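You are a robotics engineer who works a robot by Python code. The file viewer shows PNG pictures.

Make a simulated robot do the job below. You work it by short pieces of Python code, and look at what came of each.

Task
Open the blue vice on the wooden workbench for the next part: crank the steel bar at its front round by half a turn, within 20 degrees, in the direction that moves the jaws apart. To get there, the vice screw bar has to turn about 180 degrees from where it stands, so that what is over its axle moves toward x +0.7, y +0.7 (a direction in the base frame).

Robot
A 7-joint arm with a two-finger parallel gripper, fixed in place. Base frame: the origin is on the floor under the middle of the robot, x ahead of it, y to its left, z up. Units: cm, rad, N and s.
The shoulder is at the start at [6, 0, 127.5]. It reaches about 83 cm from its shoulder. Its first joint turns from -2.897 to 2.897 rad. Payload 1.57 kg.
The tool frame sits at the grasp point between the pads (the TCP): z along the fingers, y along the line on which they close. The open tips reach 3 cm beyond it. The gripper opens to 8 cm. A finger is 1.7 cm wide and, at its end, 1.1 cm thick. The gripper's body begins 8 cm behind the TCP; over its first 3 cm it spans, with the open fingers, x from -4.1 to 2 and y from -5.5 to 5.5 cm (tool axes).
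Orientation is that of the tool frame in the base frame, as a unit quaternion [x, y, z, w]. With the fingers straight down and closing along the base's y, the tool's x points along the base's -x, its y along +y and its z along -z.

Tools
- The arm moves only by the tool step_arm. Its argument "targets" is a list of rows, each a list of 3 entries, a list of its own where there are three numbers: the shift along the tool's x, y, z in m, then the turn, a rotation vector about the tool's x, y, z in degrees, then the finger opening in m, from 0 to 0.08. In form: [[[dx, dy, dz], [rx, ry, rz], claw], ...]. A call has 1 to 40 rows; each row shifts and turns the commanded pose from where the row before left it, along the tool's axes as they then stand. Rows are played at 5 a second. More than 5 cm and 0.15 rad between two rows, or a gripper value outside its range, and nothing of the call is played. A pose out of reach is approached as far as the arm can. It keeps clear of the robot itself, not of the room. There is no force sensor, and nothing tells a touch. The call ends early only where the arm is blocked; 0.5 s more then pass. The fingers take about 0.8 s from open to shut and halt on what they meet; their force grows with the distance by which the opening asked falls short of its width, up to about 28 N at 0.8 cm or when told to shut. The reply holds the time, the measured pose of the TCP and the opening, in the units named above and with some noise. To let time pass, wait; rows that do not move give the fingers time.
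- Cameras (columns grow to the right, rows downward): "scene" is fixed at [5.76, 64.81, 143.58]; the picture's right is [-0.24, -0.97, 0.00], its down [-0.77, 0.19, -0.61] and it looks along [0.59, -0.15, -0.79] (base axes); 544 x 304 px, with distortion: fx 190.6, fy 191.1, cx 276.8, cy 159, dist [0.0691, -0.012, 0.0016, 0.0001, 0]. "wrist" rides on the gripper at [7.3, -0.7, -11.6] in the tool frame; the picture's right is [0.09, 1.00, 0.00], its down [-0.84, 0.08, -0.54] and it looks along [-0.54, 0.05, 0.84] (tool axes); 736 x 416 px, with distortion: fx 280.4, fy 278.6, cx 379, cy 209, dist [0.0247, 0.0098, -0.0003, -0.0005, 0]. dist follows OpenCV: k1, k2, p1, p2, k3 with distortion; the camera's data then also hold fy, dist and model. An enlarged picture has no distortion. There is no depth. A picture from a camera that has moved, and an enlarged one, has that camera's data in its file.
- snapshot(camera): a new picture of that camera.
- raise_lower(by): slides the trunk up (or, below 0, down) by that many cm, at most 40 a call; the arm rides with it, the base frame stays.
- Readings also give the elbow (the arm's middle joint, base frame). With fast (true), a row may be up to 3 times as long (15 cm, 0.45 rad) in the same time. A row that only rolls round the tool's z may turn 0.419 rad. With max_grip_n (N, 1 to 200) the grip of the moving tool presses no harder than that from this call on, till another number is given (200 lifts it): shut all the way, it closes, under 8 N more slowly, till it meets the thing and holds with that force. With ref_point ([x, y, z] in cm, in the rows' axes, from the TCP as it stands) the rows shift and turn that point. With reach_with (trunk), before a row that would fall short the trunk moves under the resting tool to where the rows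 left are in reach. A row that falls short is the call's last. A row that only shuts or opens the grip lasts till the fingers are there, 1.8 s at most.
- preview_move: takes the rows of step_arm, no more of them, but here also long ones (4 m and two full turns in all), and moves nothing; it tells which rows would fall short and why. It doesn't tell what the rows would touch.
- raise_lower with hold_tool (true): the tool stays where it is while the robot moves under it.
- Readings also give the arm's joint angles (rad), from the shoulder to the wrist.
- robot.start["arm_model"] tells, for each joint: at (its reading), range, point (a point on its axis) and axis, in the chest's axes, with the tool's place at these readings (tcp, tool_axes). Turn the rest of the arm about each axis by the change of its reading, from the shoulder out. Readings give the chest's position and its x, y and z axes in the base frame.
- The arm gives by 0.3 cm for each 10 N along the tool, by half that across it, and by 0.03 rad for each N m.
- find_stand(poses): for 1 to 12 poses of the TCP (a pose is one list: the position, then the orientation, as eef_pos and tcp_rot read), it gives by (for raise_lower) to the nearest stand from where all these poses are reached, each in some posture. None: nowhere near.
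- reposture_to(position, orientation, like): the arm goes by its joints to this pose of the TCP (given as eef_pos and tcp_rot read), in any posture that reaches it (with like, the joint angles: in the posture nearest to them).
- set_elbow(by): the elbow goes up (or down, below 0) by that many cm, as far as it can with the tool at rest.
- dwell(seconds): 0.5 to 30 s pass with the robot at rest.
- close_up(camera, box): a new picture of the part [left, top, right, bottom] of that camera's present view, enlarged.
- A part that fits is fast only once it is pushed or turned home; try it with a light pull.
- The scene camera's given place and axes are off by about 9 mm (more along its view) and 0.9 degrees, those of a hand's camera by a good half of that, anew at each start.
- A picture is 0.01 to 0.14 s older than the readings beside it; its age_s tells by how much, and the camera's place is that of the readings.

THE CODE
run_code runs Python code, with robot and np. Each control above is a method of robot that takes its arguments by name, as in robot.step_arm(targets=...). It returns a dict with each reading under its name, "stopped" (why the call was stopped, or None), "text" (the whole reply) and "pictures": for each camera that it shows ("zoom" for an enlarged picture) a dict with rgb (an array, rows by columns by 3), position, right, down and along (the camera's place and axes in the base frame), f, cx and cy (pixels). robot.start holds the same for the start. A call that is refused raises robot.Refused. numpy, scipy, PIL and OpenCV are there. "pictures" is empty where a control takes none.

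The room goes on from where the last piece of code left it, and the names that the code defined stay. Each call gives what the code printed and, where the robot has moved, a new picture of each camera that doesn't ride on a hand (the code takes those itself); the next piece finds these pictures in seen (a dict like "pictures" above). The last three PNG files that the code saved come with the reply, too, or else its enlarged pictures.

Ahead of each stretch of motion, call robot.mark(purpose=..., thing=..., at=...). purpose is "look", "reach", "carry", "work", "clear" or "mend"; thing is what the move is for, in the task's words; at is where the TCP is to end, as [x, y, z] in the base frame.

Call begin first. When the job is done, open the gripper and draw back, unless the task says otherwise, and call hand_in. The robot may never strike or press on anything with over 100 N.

Request:
begin()

```text
The code runs in /workdir/runs/start0.
time: 0.0
eef_pos: [32.06, 36.43, 114.8]
tcp_rot: [0.0, 1.0, 0.001, 0.0]
opening: 8.01
joint angles: [-1.681, 1.44, 1.133, 1.613, -1.445, -2.011, 0.126]
elbow: [5.64, 29.89, 124.95]
trunk travel left (down, up): [-65.0, 34.0]
chest position: [-0.02, -0.04, 127.43]
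chest axes: [[1.0, 0.0, 0.0], [0.0, 1.0, 0.0], [0.0, 0.0, 1.0]]
at 0 s; pictures: scene
```

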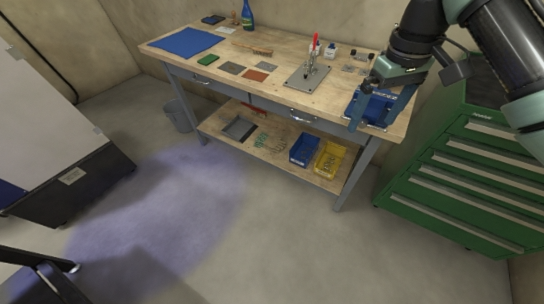

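```python
from PIL import Image
print(robot.start.keys())
print(robot.start['arm_model'])
r=robot.snapshot(camera='wrist')
print(r['text'])
w=r['pictures']['wrist']
print({k:v for k,v in w.items() if k!='rgb'})
Image.fromarray(w['rgb']).resize((1472,832),Image.LANCZOS).save('w.png')
r=robot.close_up(camera='scene',box=[310,50,450,150])
z=r['pictures']['zoom']
print({k:v for k,v in z.items() if k!='rgb'}, z['rgb'].shape)
Image.fromarray(z['rgb']).save('z.png')
```

```text
dict_keys(['stopped', 'text', 'time', 'eef_pos', 'tcp_rot', 'opening', 'joint angles', 'elbow', 'trunk travel left (down, up)', 'chest position', 'chest axes', 'pictures', 'arm_model'])
{'at': [-1.6804, 1.4399, 1.13324, 1.61234, -1.44548, -2.0101, 0.12531], 'range': [[-2.86234, 2.86234], [-1.15192, 2.16421], [-2.56563, 2.56563], [0.03491, 2.56563], [-2.86234, 2.86234], [-2.00713, 2.00713], [-3.00197, 3.00197]], 'point': [[6.0, 0.0, 9.0], [6.0, 0.0, 0.0], [5.02, 8.87, -1.17], [5.45, 30.03, -2.65], [13.86, 34.11, 1.09], [32.18, 36.41, 9.77], [32.18, 36.41, 2.77]], 'axis': [[0.0, 0.0, -1.0], [0.994, 0.1093, 0.0], [-0.1084, 0.9855, -0.1305], [0.434, -0.0712, -0.8981], [0.8981, 0.1129, 0.4251], [0.1248, -0.9922, -0.0002], [-0.0002, 0.0002, -1.0]], 'slides': [False, False, False, False, False, False, False], 'tcp': [32.18, 36.42, -12.73], 'tool_axes': [[-1.0, 0.0002, 0.0002], [0.0002, 1.0, 0.0002], [-0.0002, 0.0002, -1.0]]}
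taken
{'position': array([ 24.92,  35.72, 126.34]), 'right': array([-0.0925,  0.9957,  0.0016]), 'down': array([0.8366, 0.077 , 0.5423]), 'along': array([ 0.5399,  0.0515, -0.8402]), 'f': 280.4, 'cx': 379.0, 'cy': 209.0, 'fy': 278.6, 'dist': array([ 0.0247,  0.0098, -0.0003, -0.0005,  0.    ]), 'model': 'radial', 'age_s': 0.035}
{'position': array([  5.76,  64.81, 143.58]), 'right': array([-0.2448, -0.9696,  0.    ]), 'down': array([-0.7706,  0.1946, -0.6069]), 'along': array([ 0.5884, -0.1486, -0.7948]), 'f': 598.4, 'cx': -39.3, 'cy': 334.8, 'age_s': 0.047} (307, 544, 3)
at 0 s; pictures: w.png, z.png
```

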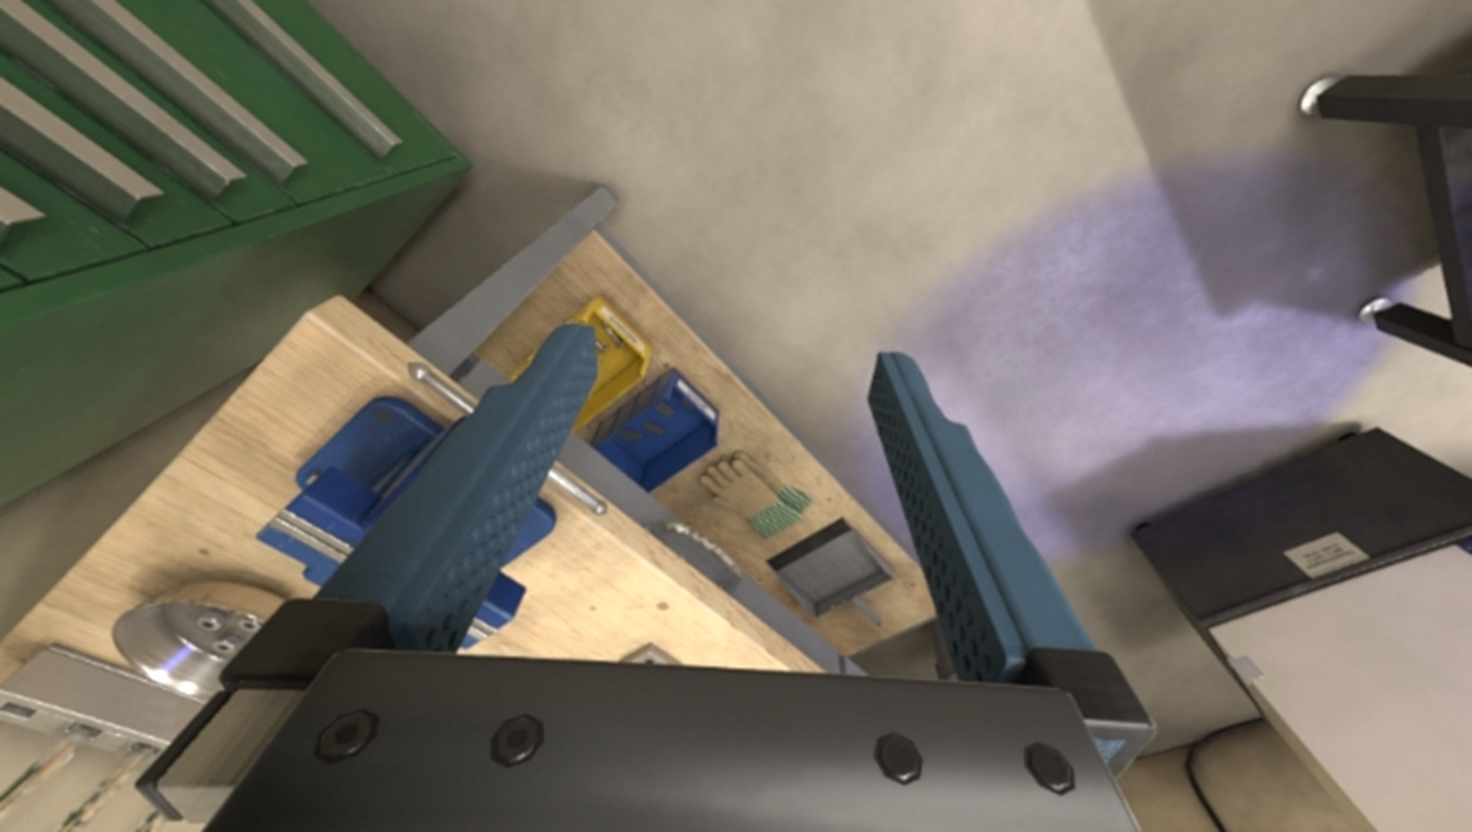

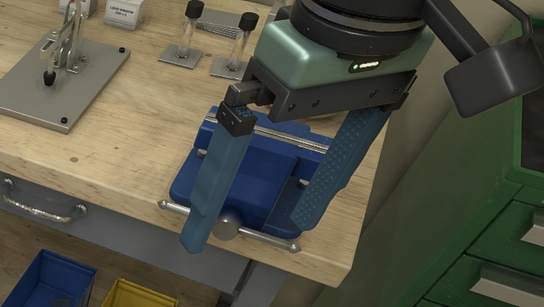

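```python
r=robot.close_up(camera='scene',box=[335,95,405,140])
z1=r['pictures']['zoom']
print({k:v for k,v in z1.items() if k!='rgb'}, z1['rgb'].shape)
Image.fromarray(z1['rgb']).resize((z1['rgb'].shape[1]*2,z1['rgb'].shape[0]*2),Image.LANCZOS).save('z1.png')
r=robot.close_up(camera='wrist',box=[120,160,340,330])
z2=r['pictures']['zoom']
print({k:v for k,v in z2.items() if k!='rgb'}, z2['rgb'].shape)
Image.fromarray(z2['rgb']).resize((z2['rgb'].shape[1]*2,z2['rgb'].shape[0]*2),Image.LANCZOS).save('z2.png')
```

```text
{'position': array([  5.76,  64.81, 143.58]), 'right': array([-0.2448, -0.9696,  0.    ]), 'down': array([-0.7706,  0.1946, -0.6069]), 'along': array([ 0.5884, -0.1486, -0.7948]), 'f': 1314.2, 'cx': -356.6, 'cy': 435.3, 'age_s': 0.047} (307, 544, 3)
{'position': array([ 24.92,  35.72, 126.34]), 'right': array([-0.0925,  0.9957,  0.0016]), 'down': array([0.8366, 0.077 , 0.5423]), 'along': array([ 0.5399,  0.0515, -0.8402]), 'f': 684.6, 'cx': 722.7, 'cy': 120.2, 'age_s': 0.035} (416, 736, 3)
at 0 s; pictures: z1.png, z2.png
```

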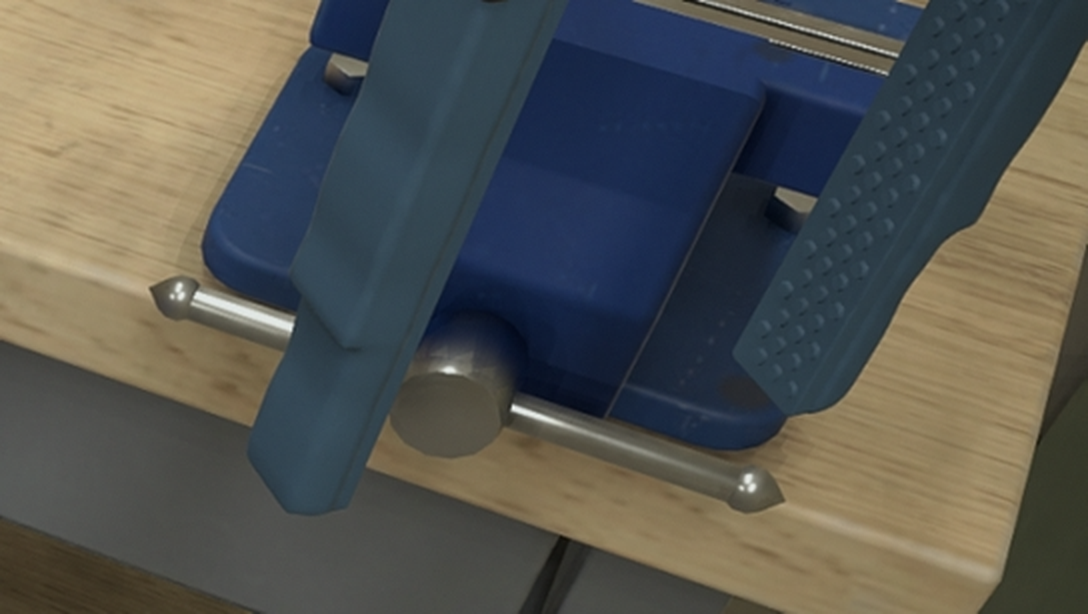

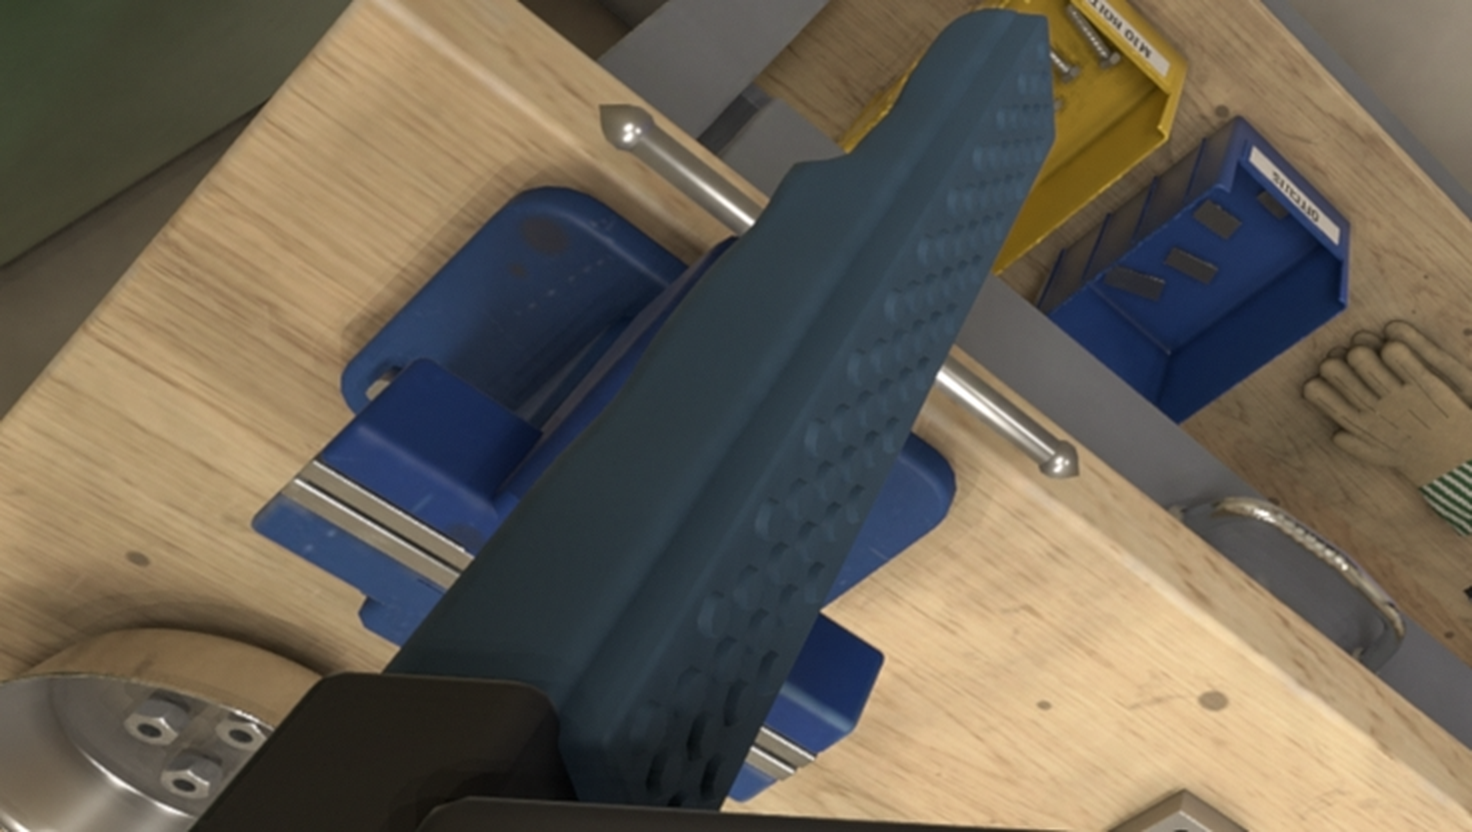

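```python
def ray(p,u,v,s=1):
    u=(u+.5)/s-.5; v=(v+.5)/s-.5
    d=p['along']+p['right']*(u-p['cx'])/p['f']+p['down']*(v-p['cy'])/p.get('fy',p['f'])
    return np.array(p['position'],float), d/np.linalg.norm(d)
def tri(*rs):
    A=np.zeros((3,3));b=np.zeros(3)
    for o,d in rs:
        M=np.eye(3)-np.outer(d,d);A+=M;b+=M@o
    x=np.linalg.solve(A,b)
    return x,[round(float(np.linalg.norm(np.cross(x-o,d))),2) for o,d in rs]
def proj(p,X,s=1):
    d=np.array(X)-p['position']
    z=d@p['along']
    return np.array([(p['cx']+p['f']*(d@p['right'])/z+.5)*s-.5,(p['cy']+p.get('fy',p['f'])*(d@p['down'])/z+.5)*s-.5])
np.set_printoptions(precision=2,suppress=True)
pts={'R':((755,489),(627,128)),'L':((176,298),(1057,460)),'Rt':((785,500),(600,105)),'Lt':((150,290),(1078,474)),'corner':((997,572),(362,0))}
P={}
for k,(a,b) in pts.items():
    P[k],e=tri(ray(z1,*a,2),ray(z2,*b,2));print(k,P[k],e)
print(np.linalg.norm(P['R']-P['L']),(P['L']-P['R'])/np.linalg.norm(P['R']-P['L']),(P['R']+P['L'])/2)
print(proj(z1,(P['R']+P['L'])/2,2))
```

```text
R [42.35 17.81 97.4 ] [0.24, 0.24]
L [55.24 26.4  94.32] [0.43, 0.43]
Rt [41.73 17.41 97.51] [0.26, 0.26]
Lt [55.64 27.04 94.44] [0.42, 0.42]
corner [41.27  9.57 93.62] [0.1, 0.1]
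15.782425855703027 [ 0.82  0.54 -0.19] [48.8  22.1  95.86]
[453.31 398.54]
at 0 s; pictures: none, as the robot has not moved
```

```python
def onz(r,z):
    o,d=r; return o+d*(z-o[2])/d[2]
for y in (4,-4,5.1,-5.1):
    for x in (-.85,.85):
        X=np.array([32.06+x,36.43+y,111.8]); print(X,proj(z1,X,2),proj(z2,X,2))
# bench edge
for a,b,p in (((0,343),(990,612),z1),((0,245),(997,572),z1),((362,0),(1472,830),z2)):
    A=onz(ray(p,*a,2),93);B=onz(ray(p,*b,2),93);d=B-A;print(A,B,np.degrees(np.arctan2(d[1],d[0])))
r=robot.close_up(camera='scene',box=[120,0,430,175])
z3=r['pictures']['zoom']
print({k:v for k,v in z3.items() if k!='rgb'}, z3['rgb'].shape)
Image.fromarray(z3['rgb']).resize((z3['rgb'].shape[1]*3,z3['rgb'].shape[0]*3),Image.LANCZOS).save('z3.png')
r=robot.close_up(camera='wrist',box=[0,100,480,380])
z4=r['pictures']['zoom']
print({k:v for k,v in z4.items() if k!='rgb'}, z4['rgb'].shape)
Image.fromarray(z4['rgb']).resize((z4['rgb'].shape[1]*2,z4['rgb'].shape[0]*2),Image.LANCZOS).save('z4.png')
```

```text
[ 31.21  40.43 111.8 ] [330.64 567.31] [1798.64   45.72]
[ 32.91  40.43 111.8 ] [282.99 497.33] [1766.5  172.5]
[ 31.21  32.43 111.8 ] [755.71 484.49] [1101.81  -14.1 ]
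[ 32.91  32.43 111.8 ] [700.06 418.11] [1107.95  119.22]
[ 31.21  41.53 111.8 ] [270.38 579.06] [1891.63   53.7 ]
[ 32.91  41.53 111.8 ] [223.9  508.55] [1854.53  179.62]
[ 31.21  31.33 111.8 ] [812.41 473.44] [1003.08  -22.58]
[ 32.91  31.33 111.8 ] [755.73 407.54] [1014.8   111.69]
[56.64 30.94 93.  ] [40.57 10.04 93.  ] -127.56174075357178
[60.65 29.19 93.  ] [41.78  8.95 93.  ] -132.98396192991424
[41.5   9.02 93.  ] [74.26 41.41 93.  ] 44.67612545841218
{'position': array([  5.76,  64.81, 143.58]), 'right': array([-0.24, -0.97,  0.  ]), 'down': array([-0.77,  0.19, -0.61]), 'along': array([ 0.59, -0.15, -0.79]), 'f': 346.3, 'cx': 274.9, 'cy': 278.1, 'age_s': 0.047} (307, 544, 3)
{'position': array([ 24.92,  35.72, 126.34]), 'right': array([-0.09,  1.  ,  0.  ]), 'down': array([0.84, 0.08, 0.54]), 'along': array([ 0.54,  0.05, -0.84]), 'f': 418.7, 'cx': 550.1, 'cy': 162.5, 'age_s': 0.035} (416, 736, 3)
at 0 s; pictures: z3.png, z4.png
```

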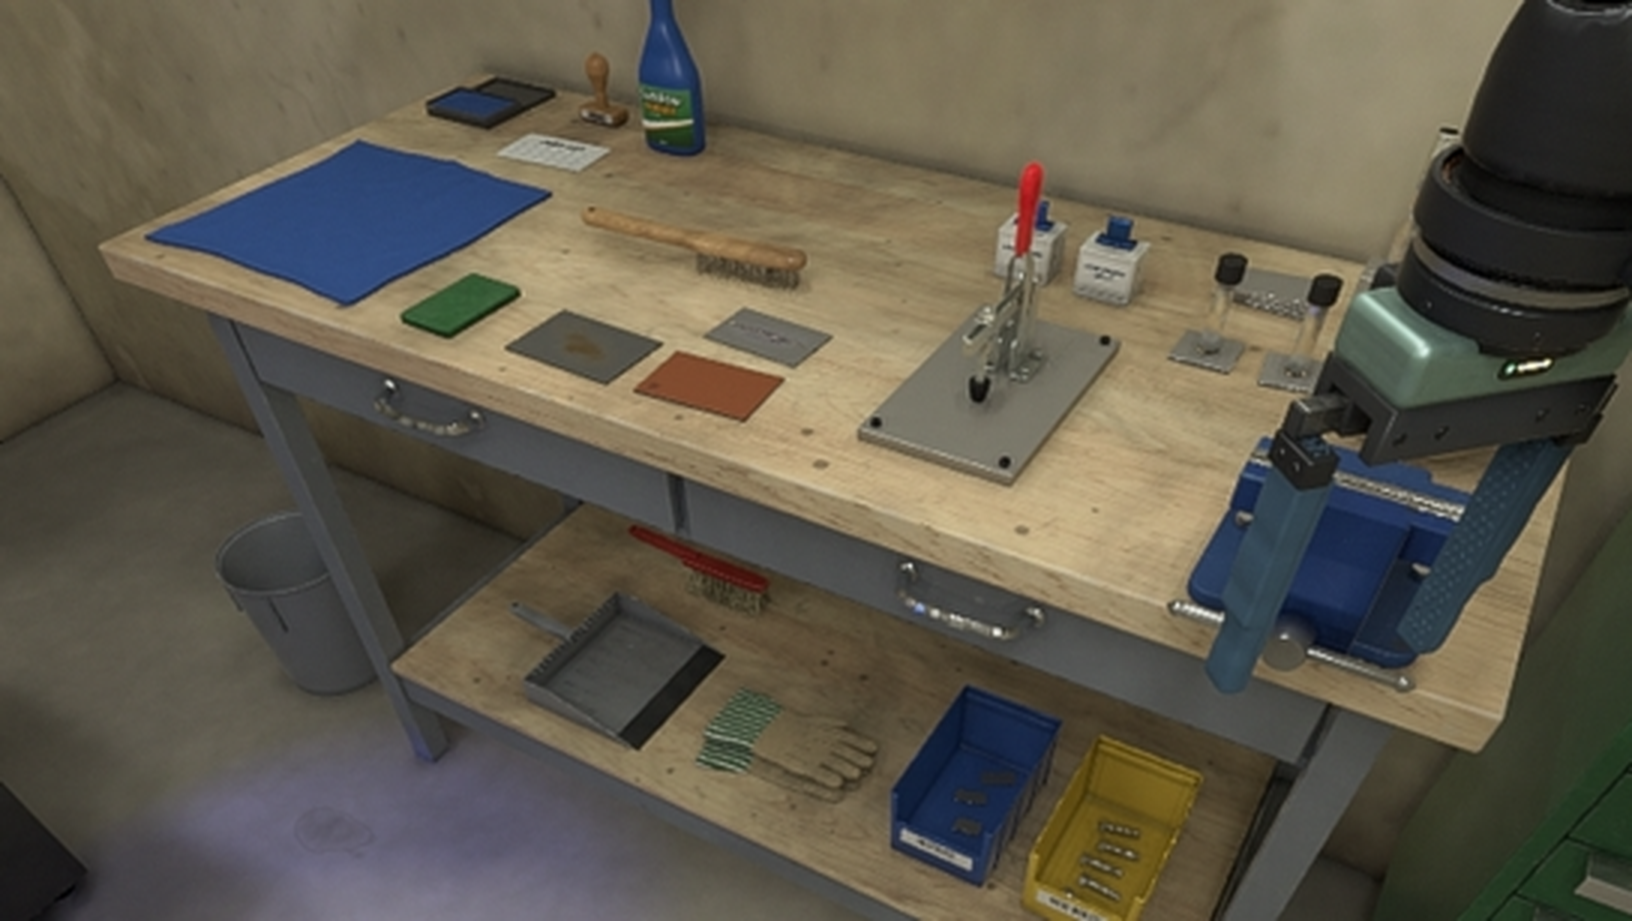

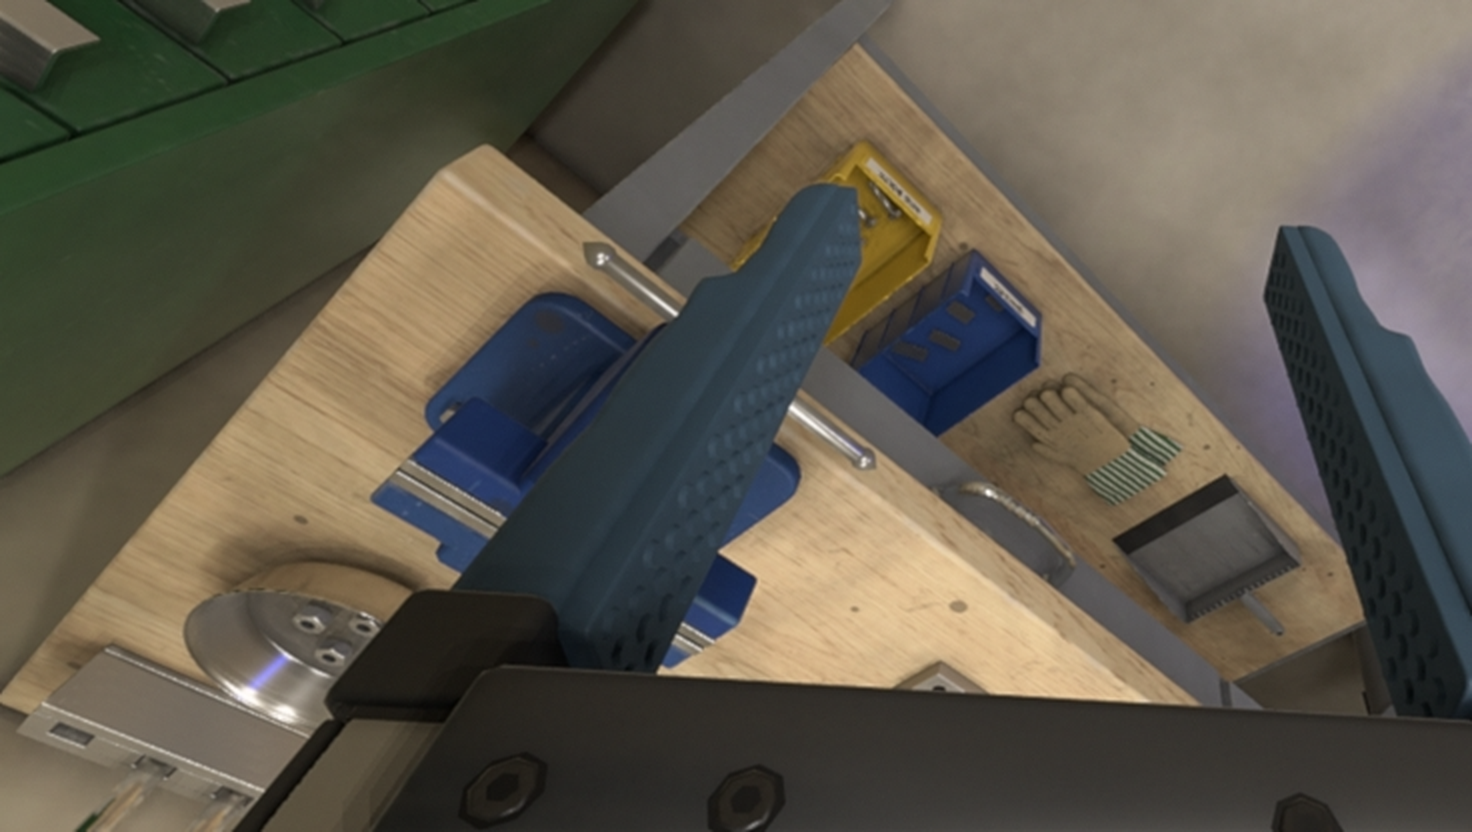

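```python
def cu(cam,box,name,s=2):
    z=robot.close_up(camera=cam,box=box)['pictures']['zoom']
    Image.fromarray(z['rgb']).resize((z['rgb'].shape[1]*s,z['rgb'].shape[0]*s),Image.LANCZOS).save(name+'.png')
    return z
z5=cu('scene',[215,105,355,185],'z5',3)
z6=cu('wrist',[250,130,480,340],'z6',2)
z7=cu('scene',[285,55,415,130],'z7',3)
```

```text
at 0 s; pictures: z5.png, z6.png, z7.png
```

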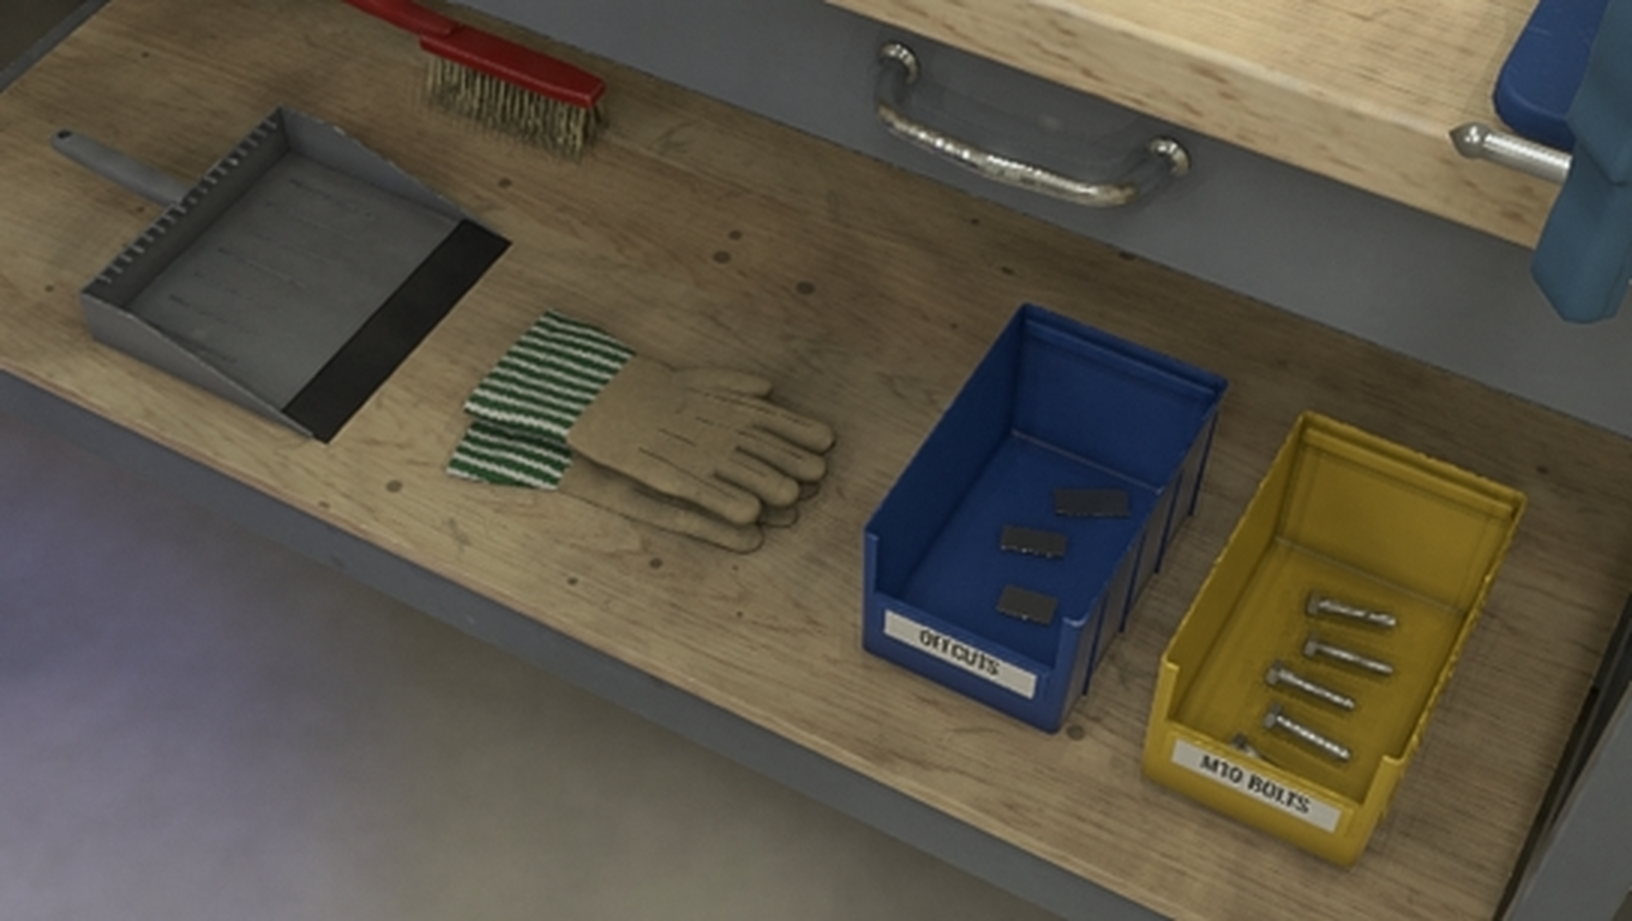

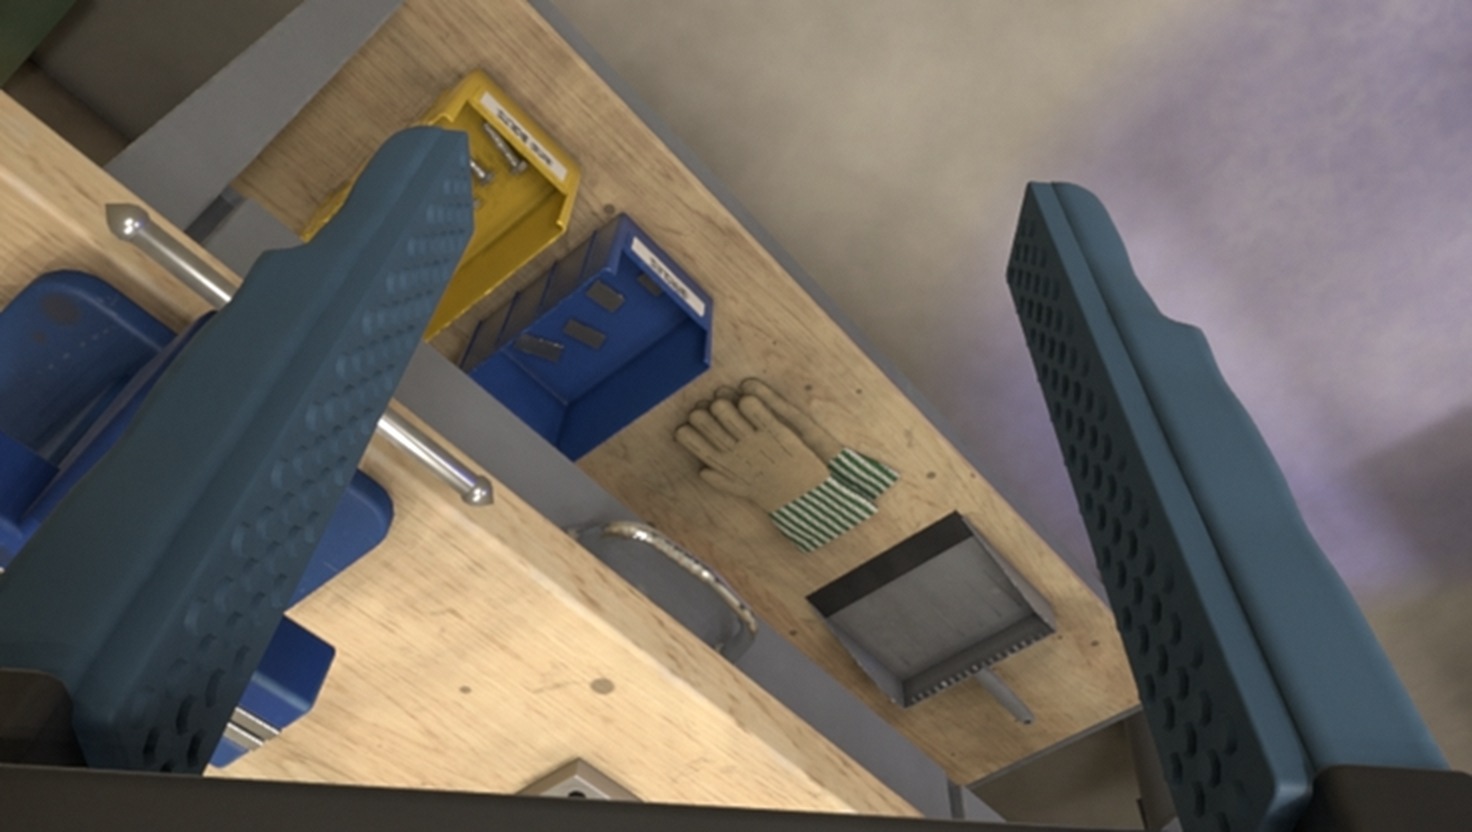

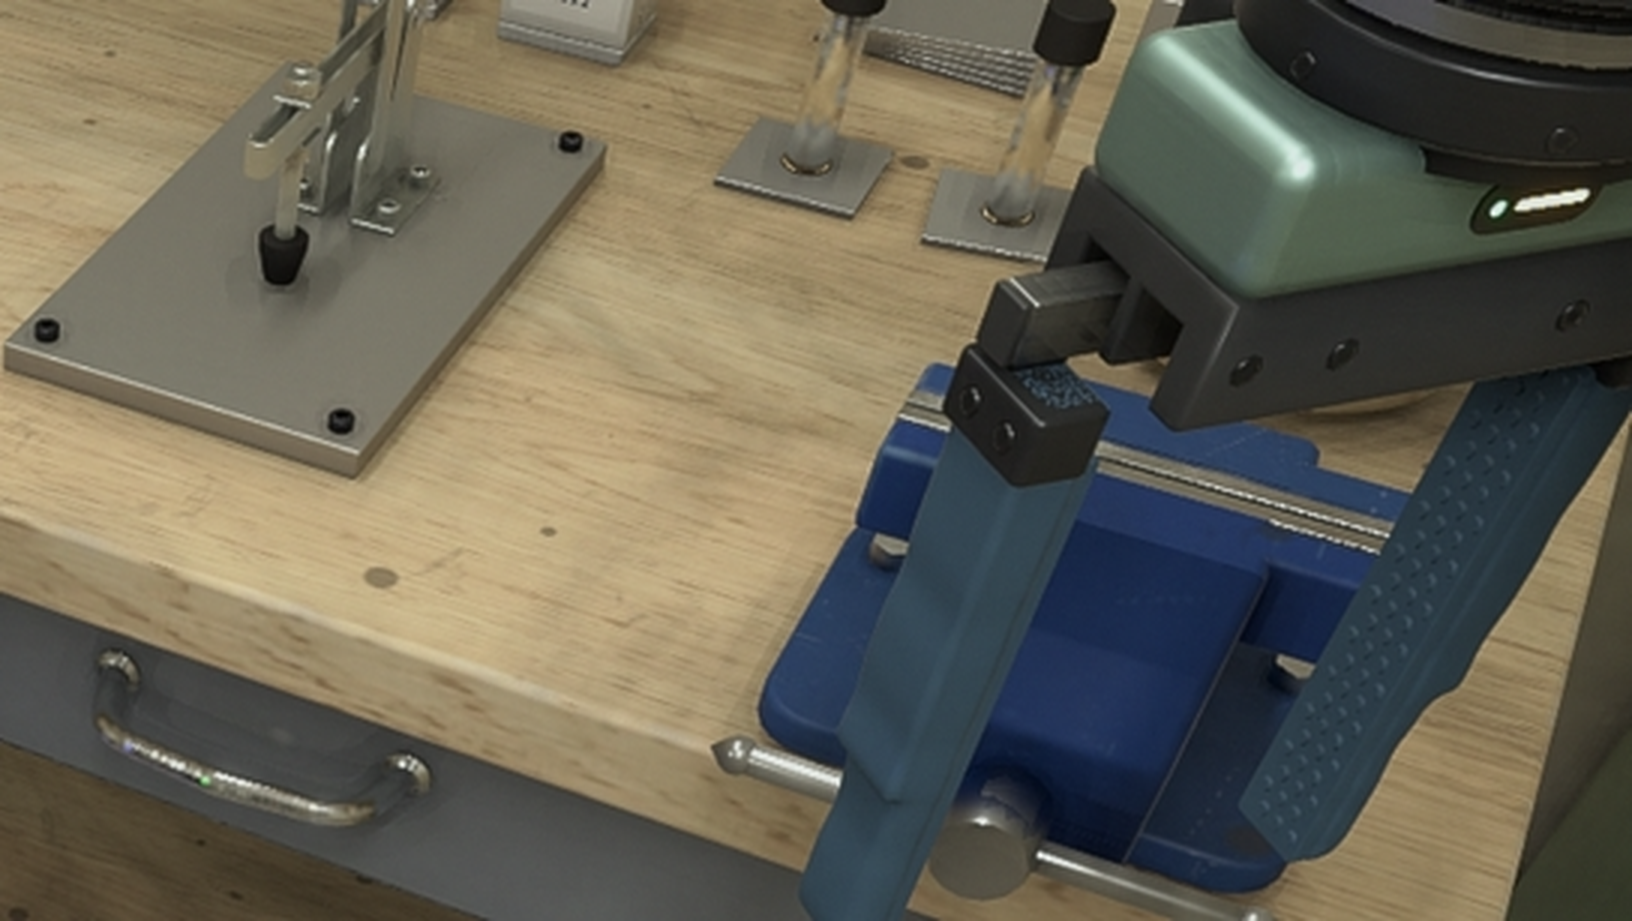

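```python
from scipy.spatial.transform import Rotation as Ro
from scipy.optimize import least_squares
st=robot.start
T0=(np.array(st['eef_pos'],float),Ro.from_quat(st['tcp_rot']).as_matrix())
# observations: (name, cam, pic, u, v, scale, sigma_px(scaled))
obs=[]
def add(n,cam,p,uv,s,sg=2.0): obs.append((n,cam,p,np.array(uv,float),s,sg))
for n,a,b in (('k1',(380,577),(602,686)),('k2',(548,531),(465,690)),('pc',(356,477),(579,759))):
    add(n,'s',z7,a,3);add(n,'w',z6,b,2)
for n,a,b in (('d1',(328,442),(957,511)),('d2',(512,242),(807,598)),('dh',(64,135),(1026,719)),('s1',(394,486),(931,475)),('s2',(1075,733),(610,209)),('s3',(504,183),(793,633)),('s4',(49,288),(1095,644)),('o1',(1034,541),(584,333)),('o2',(1027,604),(605,295)),('o3',(1091,502),(543,349))):
    add(n,'s',z5,a,3);add(n,'w',z6,b,2)
for n,(a,b) in pts.items():
    add(n,'s',z1,a,2,3 if n!='corner' else 8);add(n,'w',z2,b,2,2.5 if n!='corner' else 6)
# finger tip corners, tool frame
fobs=[('w',z6,(1030,183),2,T0,(1,1),4.0),('w',z6,(1007,275),2,T0,(-1,1),4.0),('w',z6,(467,133),2,T0,(1,-1),4.0),('w',z6,(474,222),2,T0,(-1,-1),4.0),
      ('s',z1,(733,355),2,T0,(-1,-1),4.0),('s',z1,(790,415),2,T0,(1,-1),4.0),('s',z1,(350,508),2,T0,(1,1),4.0)]
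def corr(p,e):
    B=np.stack([p['right'],p['down'],p['along']],1)
    U,_,Vt=np.linalg.svd(B);B=U@Vt
    B2=B@Ro.from_rotvec(np.radians(e[3:6])).as_matrix()
    q=dict(p);q['position']=p['position']+B@e[:3];q['right'],q['down'],q['along']=B2.T
    return q
def solve(extra=None,verbose=True):
    names=sorted({o[0] for o in obs})
    X0=[]
    for n in names:
        X0.append(tri(*[ray(o[2],*o[3],o[4]) for o in obs if o[0]==n])[0])
    x0=np.concatenate([np.zeros(12),[3,.85],np.ravel(X0)])
    def un(x): return {'s':x[:6],'w':x[6:12]},{n:x[14+3*i:17+3*i] for i,n in enumerate(names)}
    def f(x):
        E,Q=un(x);r=[]
        r+=list(E['s']/[.45,.45,.7,.52,.52,.52])+list(E['w']/[.27,.27,.4,.3,.3,.3])+[(x[12]-3)/.1,(x[13]-.85)/.05]
        for n,c,p,uv,s,sg in obs: r+=list((proj(corr(p,E[c]),Q[n],s)-uv)/sg)
        for c,p,uv,s,T,(sx,sy),h in fobs:
            X=T[0]+T[1]@np.array([sx*x[13],sy*h,x[12]])
            r+=list((proj(corr(p,E[c]),X,s)-uv)/5)
        r+=[(Q['k1'][2]-Q[k][2])/.05 for k in ('k2','pc')]+[(Q['k1'][2]-Q['corner'][2])/.3]
        r+=[(Q['s1'][2]-Q[k][2])/.05 for k in ('s2','s3','s4')]+[(Q['s1'][2]-Q[k][2])/.3 for k in ('d1','d2')]
        if extra: r+=extra(E,Q)
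        return np.array(r)
    s=least_squares(f,x0,loss='soft_l1')
    E,Q=un(s.x)
    C=np.linalg.inv(s.jac.T@s.jac);sd=np.sqrt(np.diag(C))
    if verbose:
        print('cost',s.cost,E,s.x[12:14]);
        for i,n in enumerate(names): print(n,Q[n],sd[14+3*i:17+3*i])
        print(np.round(f(s.x),1))
    return E,Q
E,Q=solve()
d=Q['L']-Q['R'];print(np.linalg.norm(d),np.degrees(np.arctan2(d[1],d[0])),np.degrees(np.arcsin(d[2]/np.linalg.norm(d))),(Q['L']+Q['R'])/2)
```

```text
cost 27.40957136355781 {'s': array([ 0.13,  0.42,  1.21, -0.18, -0.1 ,  0.76]), 'w': array([ 0.64, -0.18, -0.09,  0.26,  0.06, -0.18])} [2.97 0.78]
L [54.5  27.03 93.96] [0.59 0.25 0.61]
Lt [54.84 27.7  94.15] [0.59 0.24 0.6 ]
R [43.33 16.72 94.66] [0.44 0.46 0.66]
Rt [42.8  16.12 94.56] [0.43 0.48 0.66]
corner [42.93  6.81 89.35] [0.5  0.75 0.86]
d1 [117.69  66.25  22.64] [3.52 1.12 3.8 ]
d2 [134.8   49.18  22.63] [4.11 0.73 3.82]
dh [151.68  81.55  26.73] [4.91 1.72 3.85]
k1 [71.26 31.33 89.37] [1.02 0.26 0.81]
k2 [72.19 24.44 89.37] [1.03 0.35 0.81]
o1 [95.36 19.97 22.78] [3.03 0.97 4.25]
o2 [90.2 22.3 22.8] [2.76 0.86 4.12]
o3 [96.26 15.72 24.77] [3.13 1.14 4.27]
pc [77.17 30.05 89.38] [1.14 0.29 0.81]
s1 [112.27  62.26  22.62] [3.32 0.99 3.8 ]
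s2 [79.48 22.75 22.62] [2.16 0.77 3.8 ]
s3 [141.72  48.35  22.62] [4.34 0.76 3.8 ]
s4 [139.27  84.8   22.63] [4.34 1.8  3.8 ]
[  0.3   0.9   1.7  -0.3  -0.2   1.5   2.4  -0.7  -0.2   0.9   0.2  -0.6
  -0.3  -1.3   0.2   0.2   0.2   0.5   0.2   0.1   0.2   0.3  -0.4   0.2
  -0.7  -0.1  -0.1  -0.1  -0.2  -0.2  -0.1  -0.2  -0.1  -0.4   0.    0.3
  -0.    0.6   0.3  -0.1   0.6   0.1   0.2   0.    0.2   0.2   0.4  -0.4
   1.2  -0.2  -0.8  -0.3 -16.   -3.2   0.1   0.2   0.1   0.4   0.2   0.4
   0.1   0.8  -0.2  -0.4  -0.1  -0.8  -0.3  -0.4  -0.1  -0.4   0.1   0.2
   0.    0.2   0.1   0.1   0.1   0.2   0.    0.    0.    0.    0.1  -0.3
   0.1  -0.1  -0.1  -0.5   0.1  -0.2   0.2  -0.5   0.1   1.4   0.1  -0.
  -0.5   0.3   0.4  -0.4   0.   -0.1   0.1   0.    0.   -0.1  -0.1  -0. ]
15.216262298067509 42.6868726646441 -2.616866863429185 [48.92 21.87 94.31]
at 0 s; pictures: none, as the robot has not moved
```

```python
obs[:]=[o for o in obs if o[0]!='s3']
add('s3','s',z5,(504,183),3,300);add('s3','w',z6,(793,633),2,2)
E,Q=solve(verbose=False)
d=Q['L']-Q['R'];print(np.linalg.norm(d),np.degrees(np.arctan2(d[1],d[0])),np.degrees(np.arcsin(d[2]/np.linalg.norm(d))),(Q['L']+Q['R'])/2)
am=st['arm_model']
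qa=np.array(am['at']);rng=np.array(am['range']);pt=np.array(am['point']);ax=np.array(am['axis']);ax/=np.linalg.norm(ax,axis=1)[:,None]
def fk(q,ch=127.43):
    R=np.eye(3);t=np.zeros(3);js=[]
    for i in range(7):
        js.append(R@pt[i]+t+[0,0,ch])
        Ri=Ro.from_rotvec(ax[i]*(q[i]-qa[i])).as_matrix()
        t=t+R@(pt[i]-Ri@pt[i]);R=R@Ri
    return R@np.array(am['tcp'])+t+[0,0,ch],R@np.array(am['tool_axes']).T,np.array(js)
def ik(p,R,q0,ch=127.43,w=.02):
    def f(q):
        a,b,_=fk(q,ch)
        return np.r_[(a-p),30*Ro.from_matrix(b@R.T).as_rotvec(),w*(q-q0)]
    s=least_squares(f,np.clip(q0,rng[:,0]+1e-3,rng[:,1]-1e-3),bounds=(rng[:,0],rng[:,1]))
    return s.x,np.linalg.norm(s.fun[:6])
H=(Q['L']+Q['R'])/2
az=np.radians(44.5)
l=np.array([np.cos(az),np.sin(az),0]);a=np.array([np.sin(az),-np.cos(az),0]);up=np.array([0,0,1.])
def pose(th,r=5.3,back=1.5,sgn=1):
    e=-l*np.cos(th)+up*np.sin(th)
    x=sgn*e
    return H+r*e-back*a,np.stack([x,np.cross(a,x),a],1)
from scipy.spatial.transform import Slerp
for ch in (127.43,115):
  for sgn in (1,-1):
    q=np.array(st['joint angles'])
    p1,R1=pose(0,back=9,sgn=sgn)
    sl=Slerp([0,1],Ro.from_matrix([T0[1],R1]))
    print('ch',ch,'sgn',sgn,'turn',np.degrees(Ro.from_matrix(T0[1].T@R1).magnitude()))
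    for s in np.linspace(0,1,11)[1:]:
        q,e=ik(T0[0]+(p1-T0[0])*s,sl(s).as_matrix(),q,127.43+(ch-127.43)*s)
    print('pre',q,round(e,2),fk(q,ch)[2][3])
    for th in np.radians([0,45,90,135,180]):
        q,e=ik(*pose(th,sgn=sgn),q,ch);print(q,round(e,2),fk(q,ch)[2][3],fk(q,ch)[2][5])
```

```text
15.290346339077603 42.61151061627991 -2.723229519472053 [49.03 21.81 94.15]
ch 127.43 sgn 1 turn 98.3423765047776
pre [-1.71  0.54  0.97  1.03 -2.   -1.69  0.19] 0.0 [  6.2   17.09 102.59]
[-1.64  0.45  1.01  1.17 -1.96 -1.53  0.14] 0.0 [  7.51  14.62 101.1 ] [28.42 35.21 94.16]
[-1.66  0.53  1.07  1.24 -2.03 -1.47 -0.73] 0.0 [  7.19  16.51 102.23] [29.53 36.3  97.91]
[-1.54  0.69  1.09  1.08 -2.19 -1.43 -1.46] 0.0 [  9.38  20.08 105.2 ] [32.21 38.93 99.46]
[-1.31  0.85  1.09  0.68 -2.37 -1.49 -2.06] 0.0 [ 14.61  22.03 108.73] [34.88 41.55 97.9 ]
[-1.08  0.98  1.38  0.2  -2.79 -1.61 -2.6 ] 1.24 [ 20.59  20.81 111.2 ] [35.18 41.63 94.98]
ch 127.43 sgn -1 turn 148.90791982822648
pre [-1.24  0.3   0.09  1.32 -1.57 -1.92  3.  ] 4.85 [10.11 11.15 99.72]
[-1.14  0.24  0.17  1.39 -1.57 -1.74  3.  ] 4.15 [10.75  9.01 99.05] [27.63 33.97 97.9 ]
[-1.11  0.36  0.17  1.24 -1.63 -1.75  2.34] 0.0 [ 12.31  11.66 100.35] [29.53 36.29 97.89]
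[-1.08  0.5   0.18  1.08 -1.65 -1.72  1.57] 0.0 [ 14.43  14.75 102.52] [32.2  38.92 99.45]
[-1.04  0.71  0.19  0.68 -1.67 -1.71  0.98] 0.0 [ 17.57  18.4  106.53] [34.87 41.54 97.9 ]
[-0.98  0.9   0.21  0.2  -1.68 -1.69  0.47] 1.23 [ 20.6   20.81 111.21] [35.18 41.63 94.99]
ch 115 sgn 1 turn 98.3423765047776
pre [-1.8   0.55  0.93  1.46 -2.03 -1.64 -0.22] 0.0 [ 4.38 17.27 90.34]
[-1.72  0.48  0.98  1.57 -1.95 -1.48 -0.26] 0.0 [ 6.18 15.47 89.12] [28.42 35.21 94.16]
[-1.71  0.61  1.04  1.58 -2.06 -1.39 -1.1 ] 0.0 [ 5.94 18.7  91.35] [29.54 36.3  97.91]
[-1.63  0.79  1.08  1.42 -2.21 -1.32 -1.81] 0.0 [ 7.34 22.48 94.95] [32.21 38.93 99.46]
[-1.52  0.93  1.15  1.17 -2.37 -1.32 -2.42] 0.0 [ 9.96 24.58 97.99] [34.88 41.55 97.9 ]
[-1.45  1.02  1.32  0.95 -2.59 -1.33 -3.  ] 0.0 [11.91 25.4  99.86] [35.99 42.64 94.15]
ch 115 sgn -1 turn 148.90791982822648
pre [-1.86  0.59  1.03  1.46 -2.09 -1.6   2.95] 0.0 [ 3.41 18.01 90.95]
[-1.78  0.52  1.08  1.57 -2.01 -1.43  2.9 ] 0.0 [ 5.29 16.39 89.7 ] [28.43 35.21 94.15]
[-1.77  0.67  1.15  1.58 -2.13 -1.33  2.08] 0.0 [ 4.89 19.83 92.31] [29.53 36.29 97.89]
[-1.67  0.86  1.19  1.42 -2.31 -1.26  1.38] 0.0 [ 6.44 23.58 96.21] [32.2  38.92 99.45]
[-1.55  0.99  1.27  1.17 -2.49 -1.28  0.77] 0.0 [ 9.37 25.5  99.27] [34.87 41.54 97.9 ]
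[-1.46  1.04  1.37  0.95 -2.64 -1.32  0.16] 0.0 [ 11.81  25.71 100.35] [35.98 42.64 94.16]
at 0 s; pictures: none, as the robot has not moved
```

```python
def ik_el(p,R,q0,ch,j,val):
    def f(q):
        a_,b,js=fk(q,ch)
        return np.r_[(a_-p),30*Ro.from_matrix(b@R.T).as_rotvec(),.3*(js[3][2]-val)]
    s=least_squares(f,np.clip(q0,rng[:,0]+1e-3,rng[:,1]-1e-3),bounds=(rng[:,0],rng[:,1]))
    return s.x,np.linalg.norm(s.fun[:6])
for ch in (122,119,116,112,107):
    print('ch',ch)
    for th,q in ((0,np.array([-1.72,.48,.98,1.57,-1.95,-1.48,-.26])),(180,np.array([-1.45,1.02,1.32,.95,-2.59,-1.33,-2.9]))):
        for ez in (-27,-22,-17,-14,-11,-8,-4):
            qq,e=ik_el(*pose(np.radians(th)),q,ch,2,ch+ez)
            if e<.3: print(' ',th,qq,round(e,2),fk(qq,ch)[2][3])
def Q4(R): return list(map(float,Ro.from_matrix(R).as_quat()))
print(robot.find_stand(poses=[list(map(float,pose(np.radians(t))[0]))+Q4(pose(np.radians(t))[1]) for t in (0,45,90,135,180)])['text'])
```

```text
ch 122
  0 [-1.61  0.39  0.85  1.38 -1.86 -1.58 -0.07] 0.0 [ 7.7  13.31 95.  ]
  0 [-1.87  0.74  1.54  1.38 -2.36 -1.25  0.13] 0.0 [  2.82  20.37 100.  ]
  0 [-1.84  0.99  1.82  1.38 -2.76 -1.11  0.35] 0.0 [  2.34  24.63 105.  ]
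  0 [-1.82  1.06  1.89  1.38 -2.86 -1.09  0.42] 0.12 [  2.55  25.61 106.46]
  180 [-1.26  0.93  1.12  0.6  -2.45 -1.5  -2.84] 0.0 [ 16.05  22.78 105.  ]
  180 [-1.3   1.05  1.54  0.6  -2.86 -1.44 -2.73] 0.06 [ 15.92  24.25 107.09]
  180 [-1.29  1.05  1.54  0.59 -2.86 -1.45 -2.73] 0.23 [ 16.12  24.24 107.2 ]
ch 119
  0 [-1.6   0.39  0.8   1.47 -1.85 -1.58 -0.17] 0.0 [ 7.81 13.3  92.  ]
  0 [-1.89  0.74  1.49  1.47 -2.31 -1.25  0.02] 0.0 [ 2.36 20.3  97.  ]
  0 [-1.88  0.99  1.75  1.47 -2.67 -1.1   0.24] 0.0 [  1.36  24.46 102.  ]
  0 [-1.85  1.1   1.87  1.47 -2.86 -1.05  0.36] 0.03 [  1.62  26.14 104.63]
  0 [-1.85  1.11  1.87  1.48 -2.86 -1.05  0.35] 0.26 [  1.56  26.25 104.84]
  180 [-1.36  0.93  1.16  0.79 -2.44 -1.43 -2.94] 0.0 [ 13.96  23.59 102.  ]
  180 [-1.4   1.09  1.57  0.79 -2.86 -1.36 -2.8 ] 0.0 [ 13.6  25.6 105. ]
  180 [-1.39  1.09  1.57  0.78 -2.86 -1.36 -2.8 ] 0.18 [ 13.65  25.67 105.16]
ch 116
  0 [-1.53  0.38  0.69  1.55 -1.83 -1.6  -0.27] 0.0 [ 8.47 13.19 89.  ]
  0 [-1.9   0.73  1.43  1.55 -2.27 -1.25 -0.08] 0.0 [ 2.22 20.27 94.  ]
  0 [-1.91  0.98  1.68  1.55 -2.61 -1.09  0.12] 0.0 [ 0.71 24.33 99.  ]
  0 [-1.88  1.11  1.8   1.55 -2.81 -1.03  0.26] 0.0 [  0.74  26.18 102.  ]
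  0 [-1.87  1.15  1.84  1.55 -2.86 -1.02  0.29] 0.17 [  0.8   26.7  102.99]
  180 [-1.43  0.97  1.24  0.91 -2.51 -1.37 -3.  ] 0.11 [12.48 24.65 99.89]
  180 [-1.45  1.07  1.47  0.91 -2.74 -1.32 -2.91] 0.0 [ 12.09  26.   102.  ]
  180 [-1.46  1.13  1.58  0.91 -2.86 -1.3  -2.86] 0.12 [ 12.11  26.62 103.22]
ch 112
  0 [-1.29  0.37  0.36  1.64 -1.76 -1.68 -0.41] 0.0 [10.75 12.56 85.  ]
  0 [-1.88  0.72  1.32  1.64 -2.22 -1.26 -0.23] 0.0 [ 2.53 20.32 90.  ]
  0 [-1.92  0.97  1.58  1.64 -2.53 -1.08 -0.03] 0.0 [ 0.34 24.25 95.  ]
  0 [-1.91  1.1   1.7   1.64 -2.71 -1.02  0.1 ] 0.0 [-0.04 26.01 98.  ]
  0 [-1.89  1.2   1.78  1.64 -2.86 -0.98  0.21] 0.05 [  0.02  27.21 100.46]
  0 [-1.89  1.21  1.78  1.64 -2.86 -0.98  0.2 ] 0.3 [ -0.02  27.3  100.71]
  180 [-1.5   1.12  1.45  1.04 -2.73 -1.26 -3.  ] 0.15 [10.8  26.86 99.17]
  180 [-1.51  1.18  1.56  1.04 -2.86 -1.24 -2.95] 0.02 [ 10.71  27.55 100.69]
  180 [-1.51  1.19  1.56  1.04 -2.86 -1.24 -2.95] 0.23 [ 10.73  27.62 100.86]
ch 107
  0 [-1.    0.41  0.    1.72 -1.69 -1.76 -0.57] 0.04 [13.9  12.41 80.68]
  0 [-1.81  0.71  1.15  1.72 -2.15 -1.29 -0.4 ] 0.0 [ 3.74 20.49 85.  ]
  0 [-1.91  0.96  1.44  1.72 -2.44 -1.09 -0.22] 0.0 [ 0.61 24.31 90.  ]
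  0 [-1.92  1.08  1.55  1.72 -2.61 -1.02 -0.1 ] 0.0 [-0.26 25.96 93.  ]
  0 [-1.92  1.2   1.66  1.72 -2.78 -0.97  0.03] 0.0 [-0.62 27.28 96.  ]
  0 [-1.91  1.26  1.7   1.73 -2.86 -0.95  0.09] 0.14 [-0.65 27.83 97.48]
by: -30.0
at 0 s; pictures: scene
```

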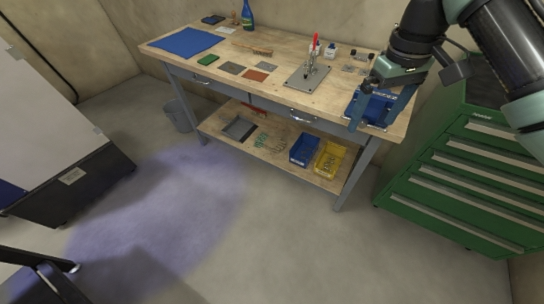

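```python
def rows_from(cur,poses,claw):
    p,R=cur;out=[]
    cl=claw if hasattr(claw,'__len__') else [claw]*len(poses)
    for (p2,R2),c in zip(poses,cl):
        out.append([list(map(float,R.T@(p2-p)/100)),list(map(float,np.degrees(Ro.from_matrix(R.T@R2).as_rotvec()))),float(c)])
        p,R=p2,R2
    return out
for sgn in (1,-1):
    ps=[pose(0,back=9,sgn=sgn),pose(0,sgn=sgn)]+[pose(np.radians(t),sgn=sgn) for t in range(15,181,15)]+[pose(np.pi,back=9,sgn=sgn)]
    print(sgn,robot.preview_move(targets=rows_from(T0,ps,.04))['text'])
    for sub in ([0,1],[1,4,7],[10],[13],[14],[0,1,4,7,10,13,14]):
        print(sub,robot.find_stand(poses=[list(map(float,ps[i][0]))+Q4(ps[i][1]) for i in sub])['text'])
```

```text
1 would fall short: row 13, 14, 15 (row 13: the arm is stretched; short by 0.9 cm and 0.14 rad; the last pose is in reach with the trunk moved by -20.0 cm; with reach_with the robot looks for a place from which the rows are in reach)
[0, 1] by: -20.0
[1, 4, 7] by: -20.0
[10] by: -30.0
[13] by: -30.0
[14] by: -30.0
[0, 1, 4, 7, 10, 13, 14] by: -30.0
-1 would fall short: row 1, 2, 3, 13, 14, 15 (row 1: joint 7 at its end (1 is at the shoulder); short by 2.1 cm and 0.209 rad; the last pose is in reach with the trunk moved by -20.0 cm; with reach_with the robot looks for a place from which the rows are in reach)
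[0, 1] by: -20.0
[1, 4, 7] by: -20.0
[10] by: -30.0
[13] by: -30.0
[14] by: -30.0
[0, 1, 4, 7, 10, 13, 14] by: -30.0
at 0 s; pictures: scene
```

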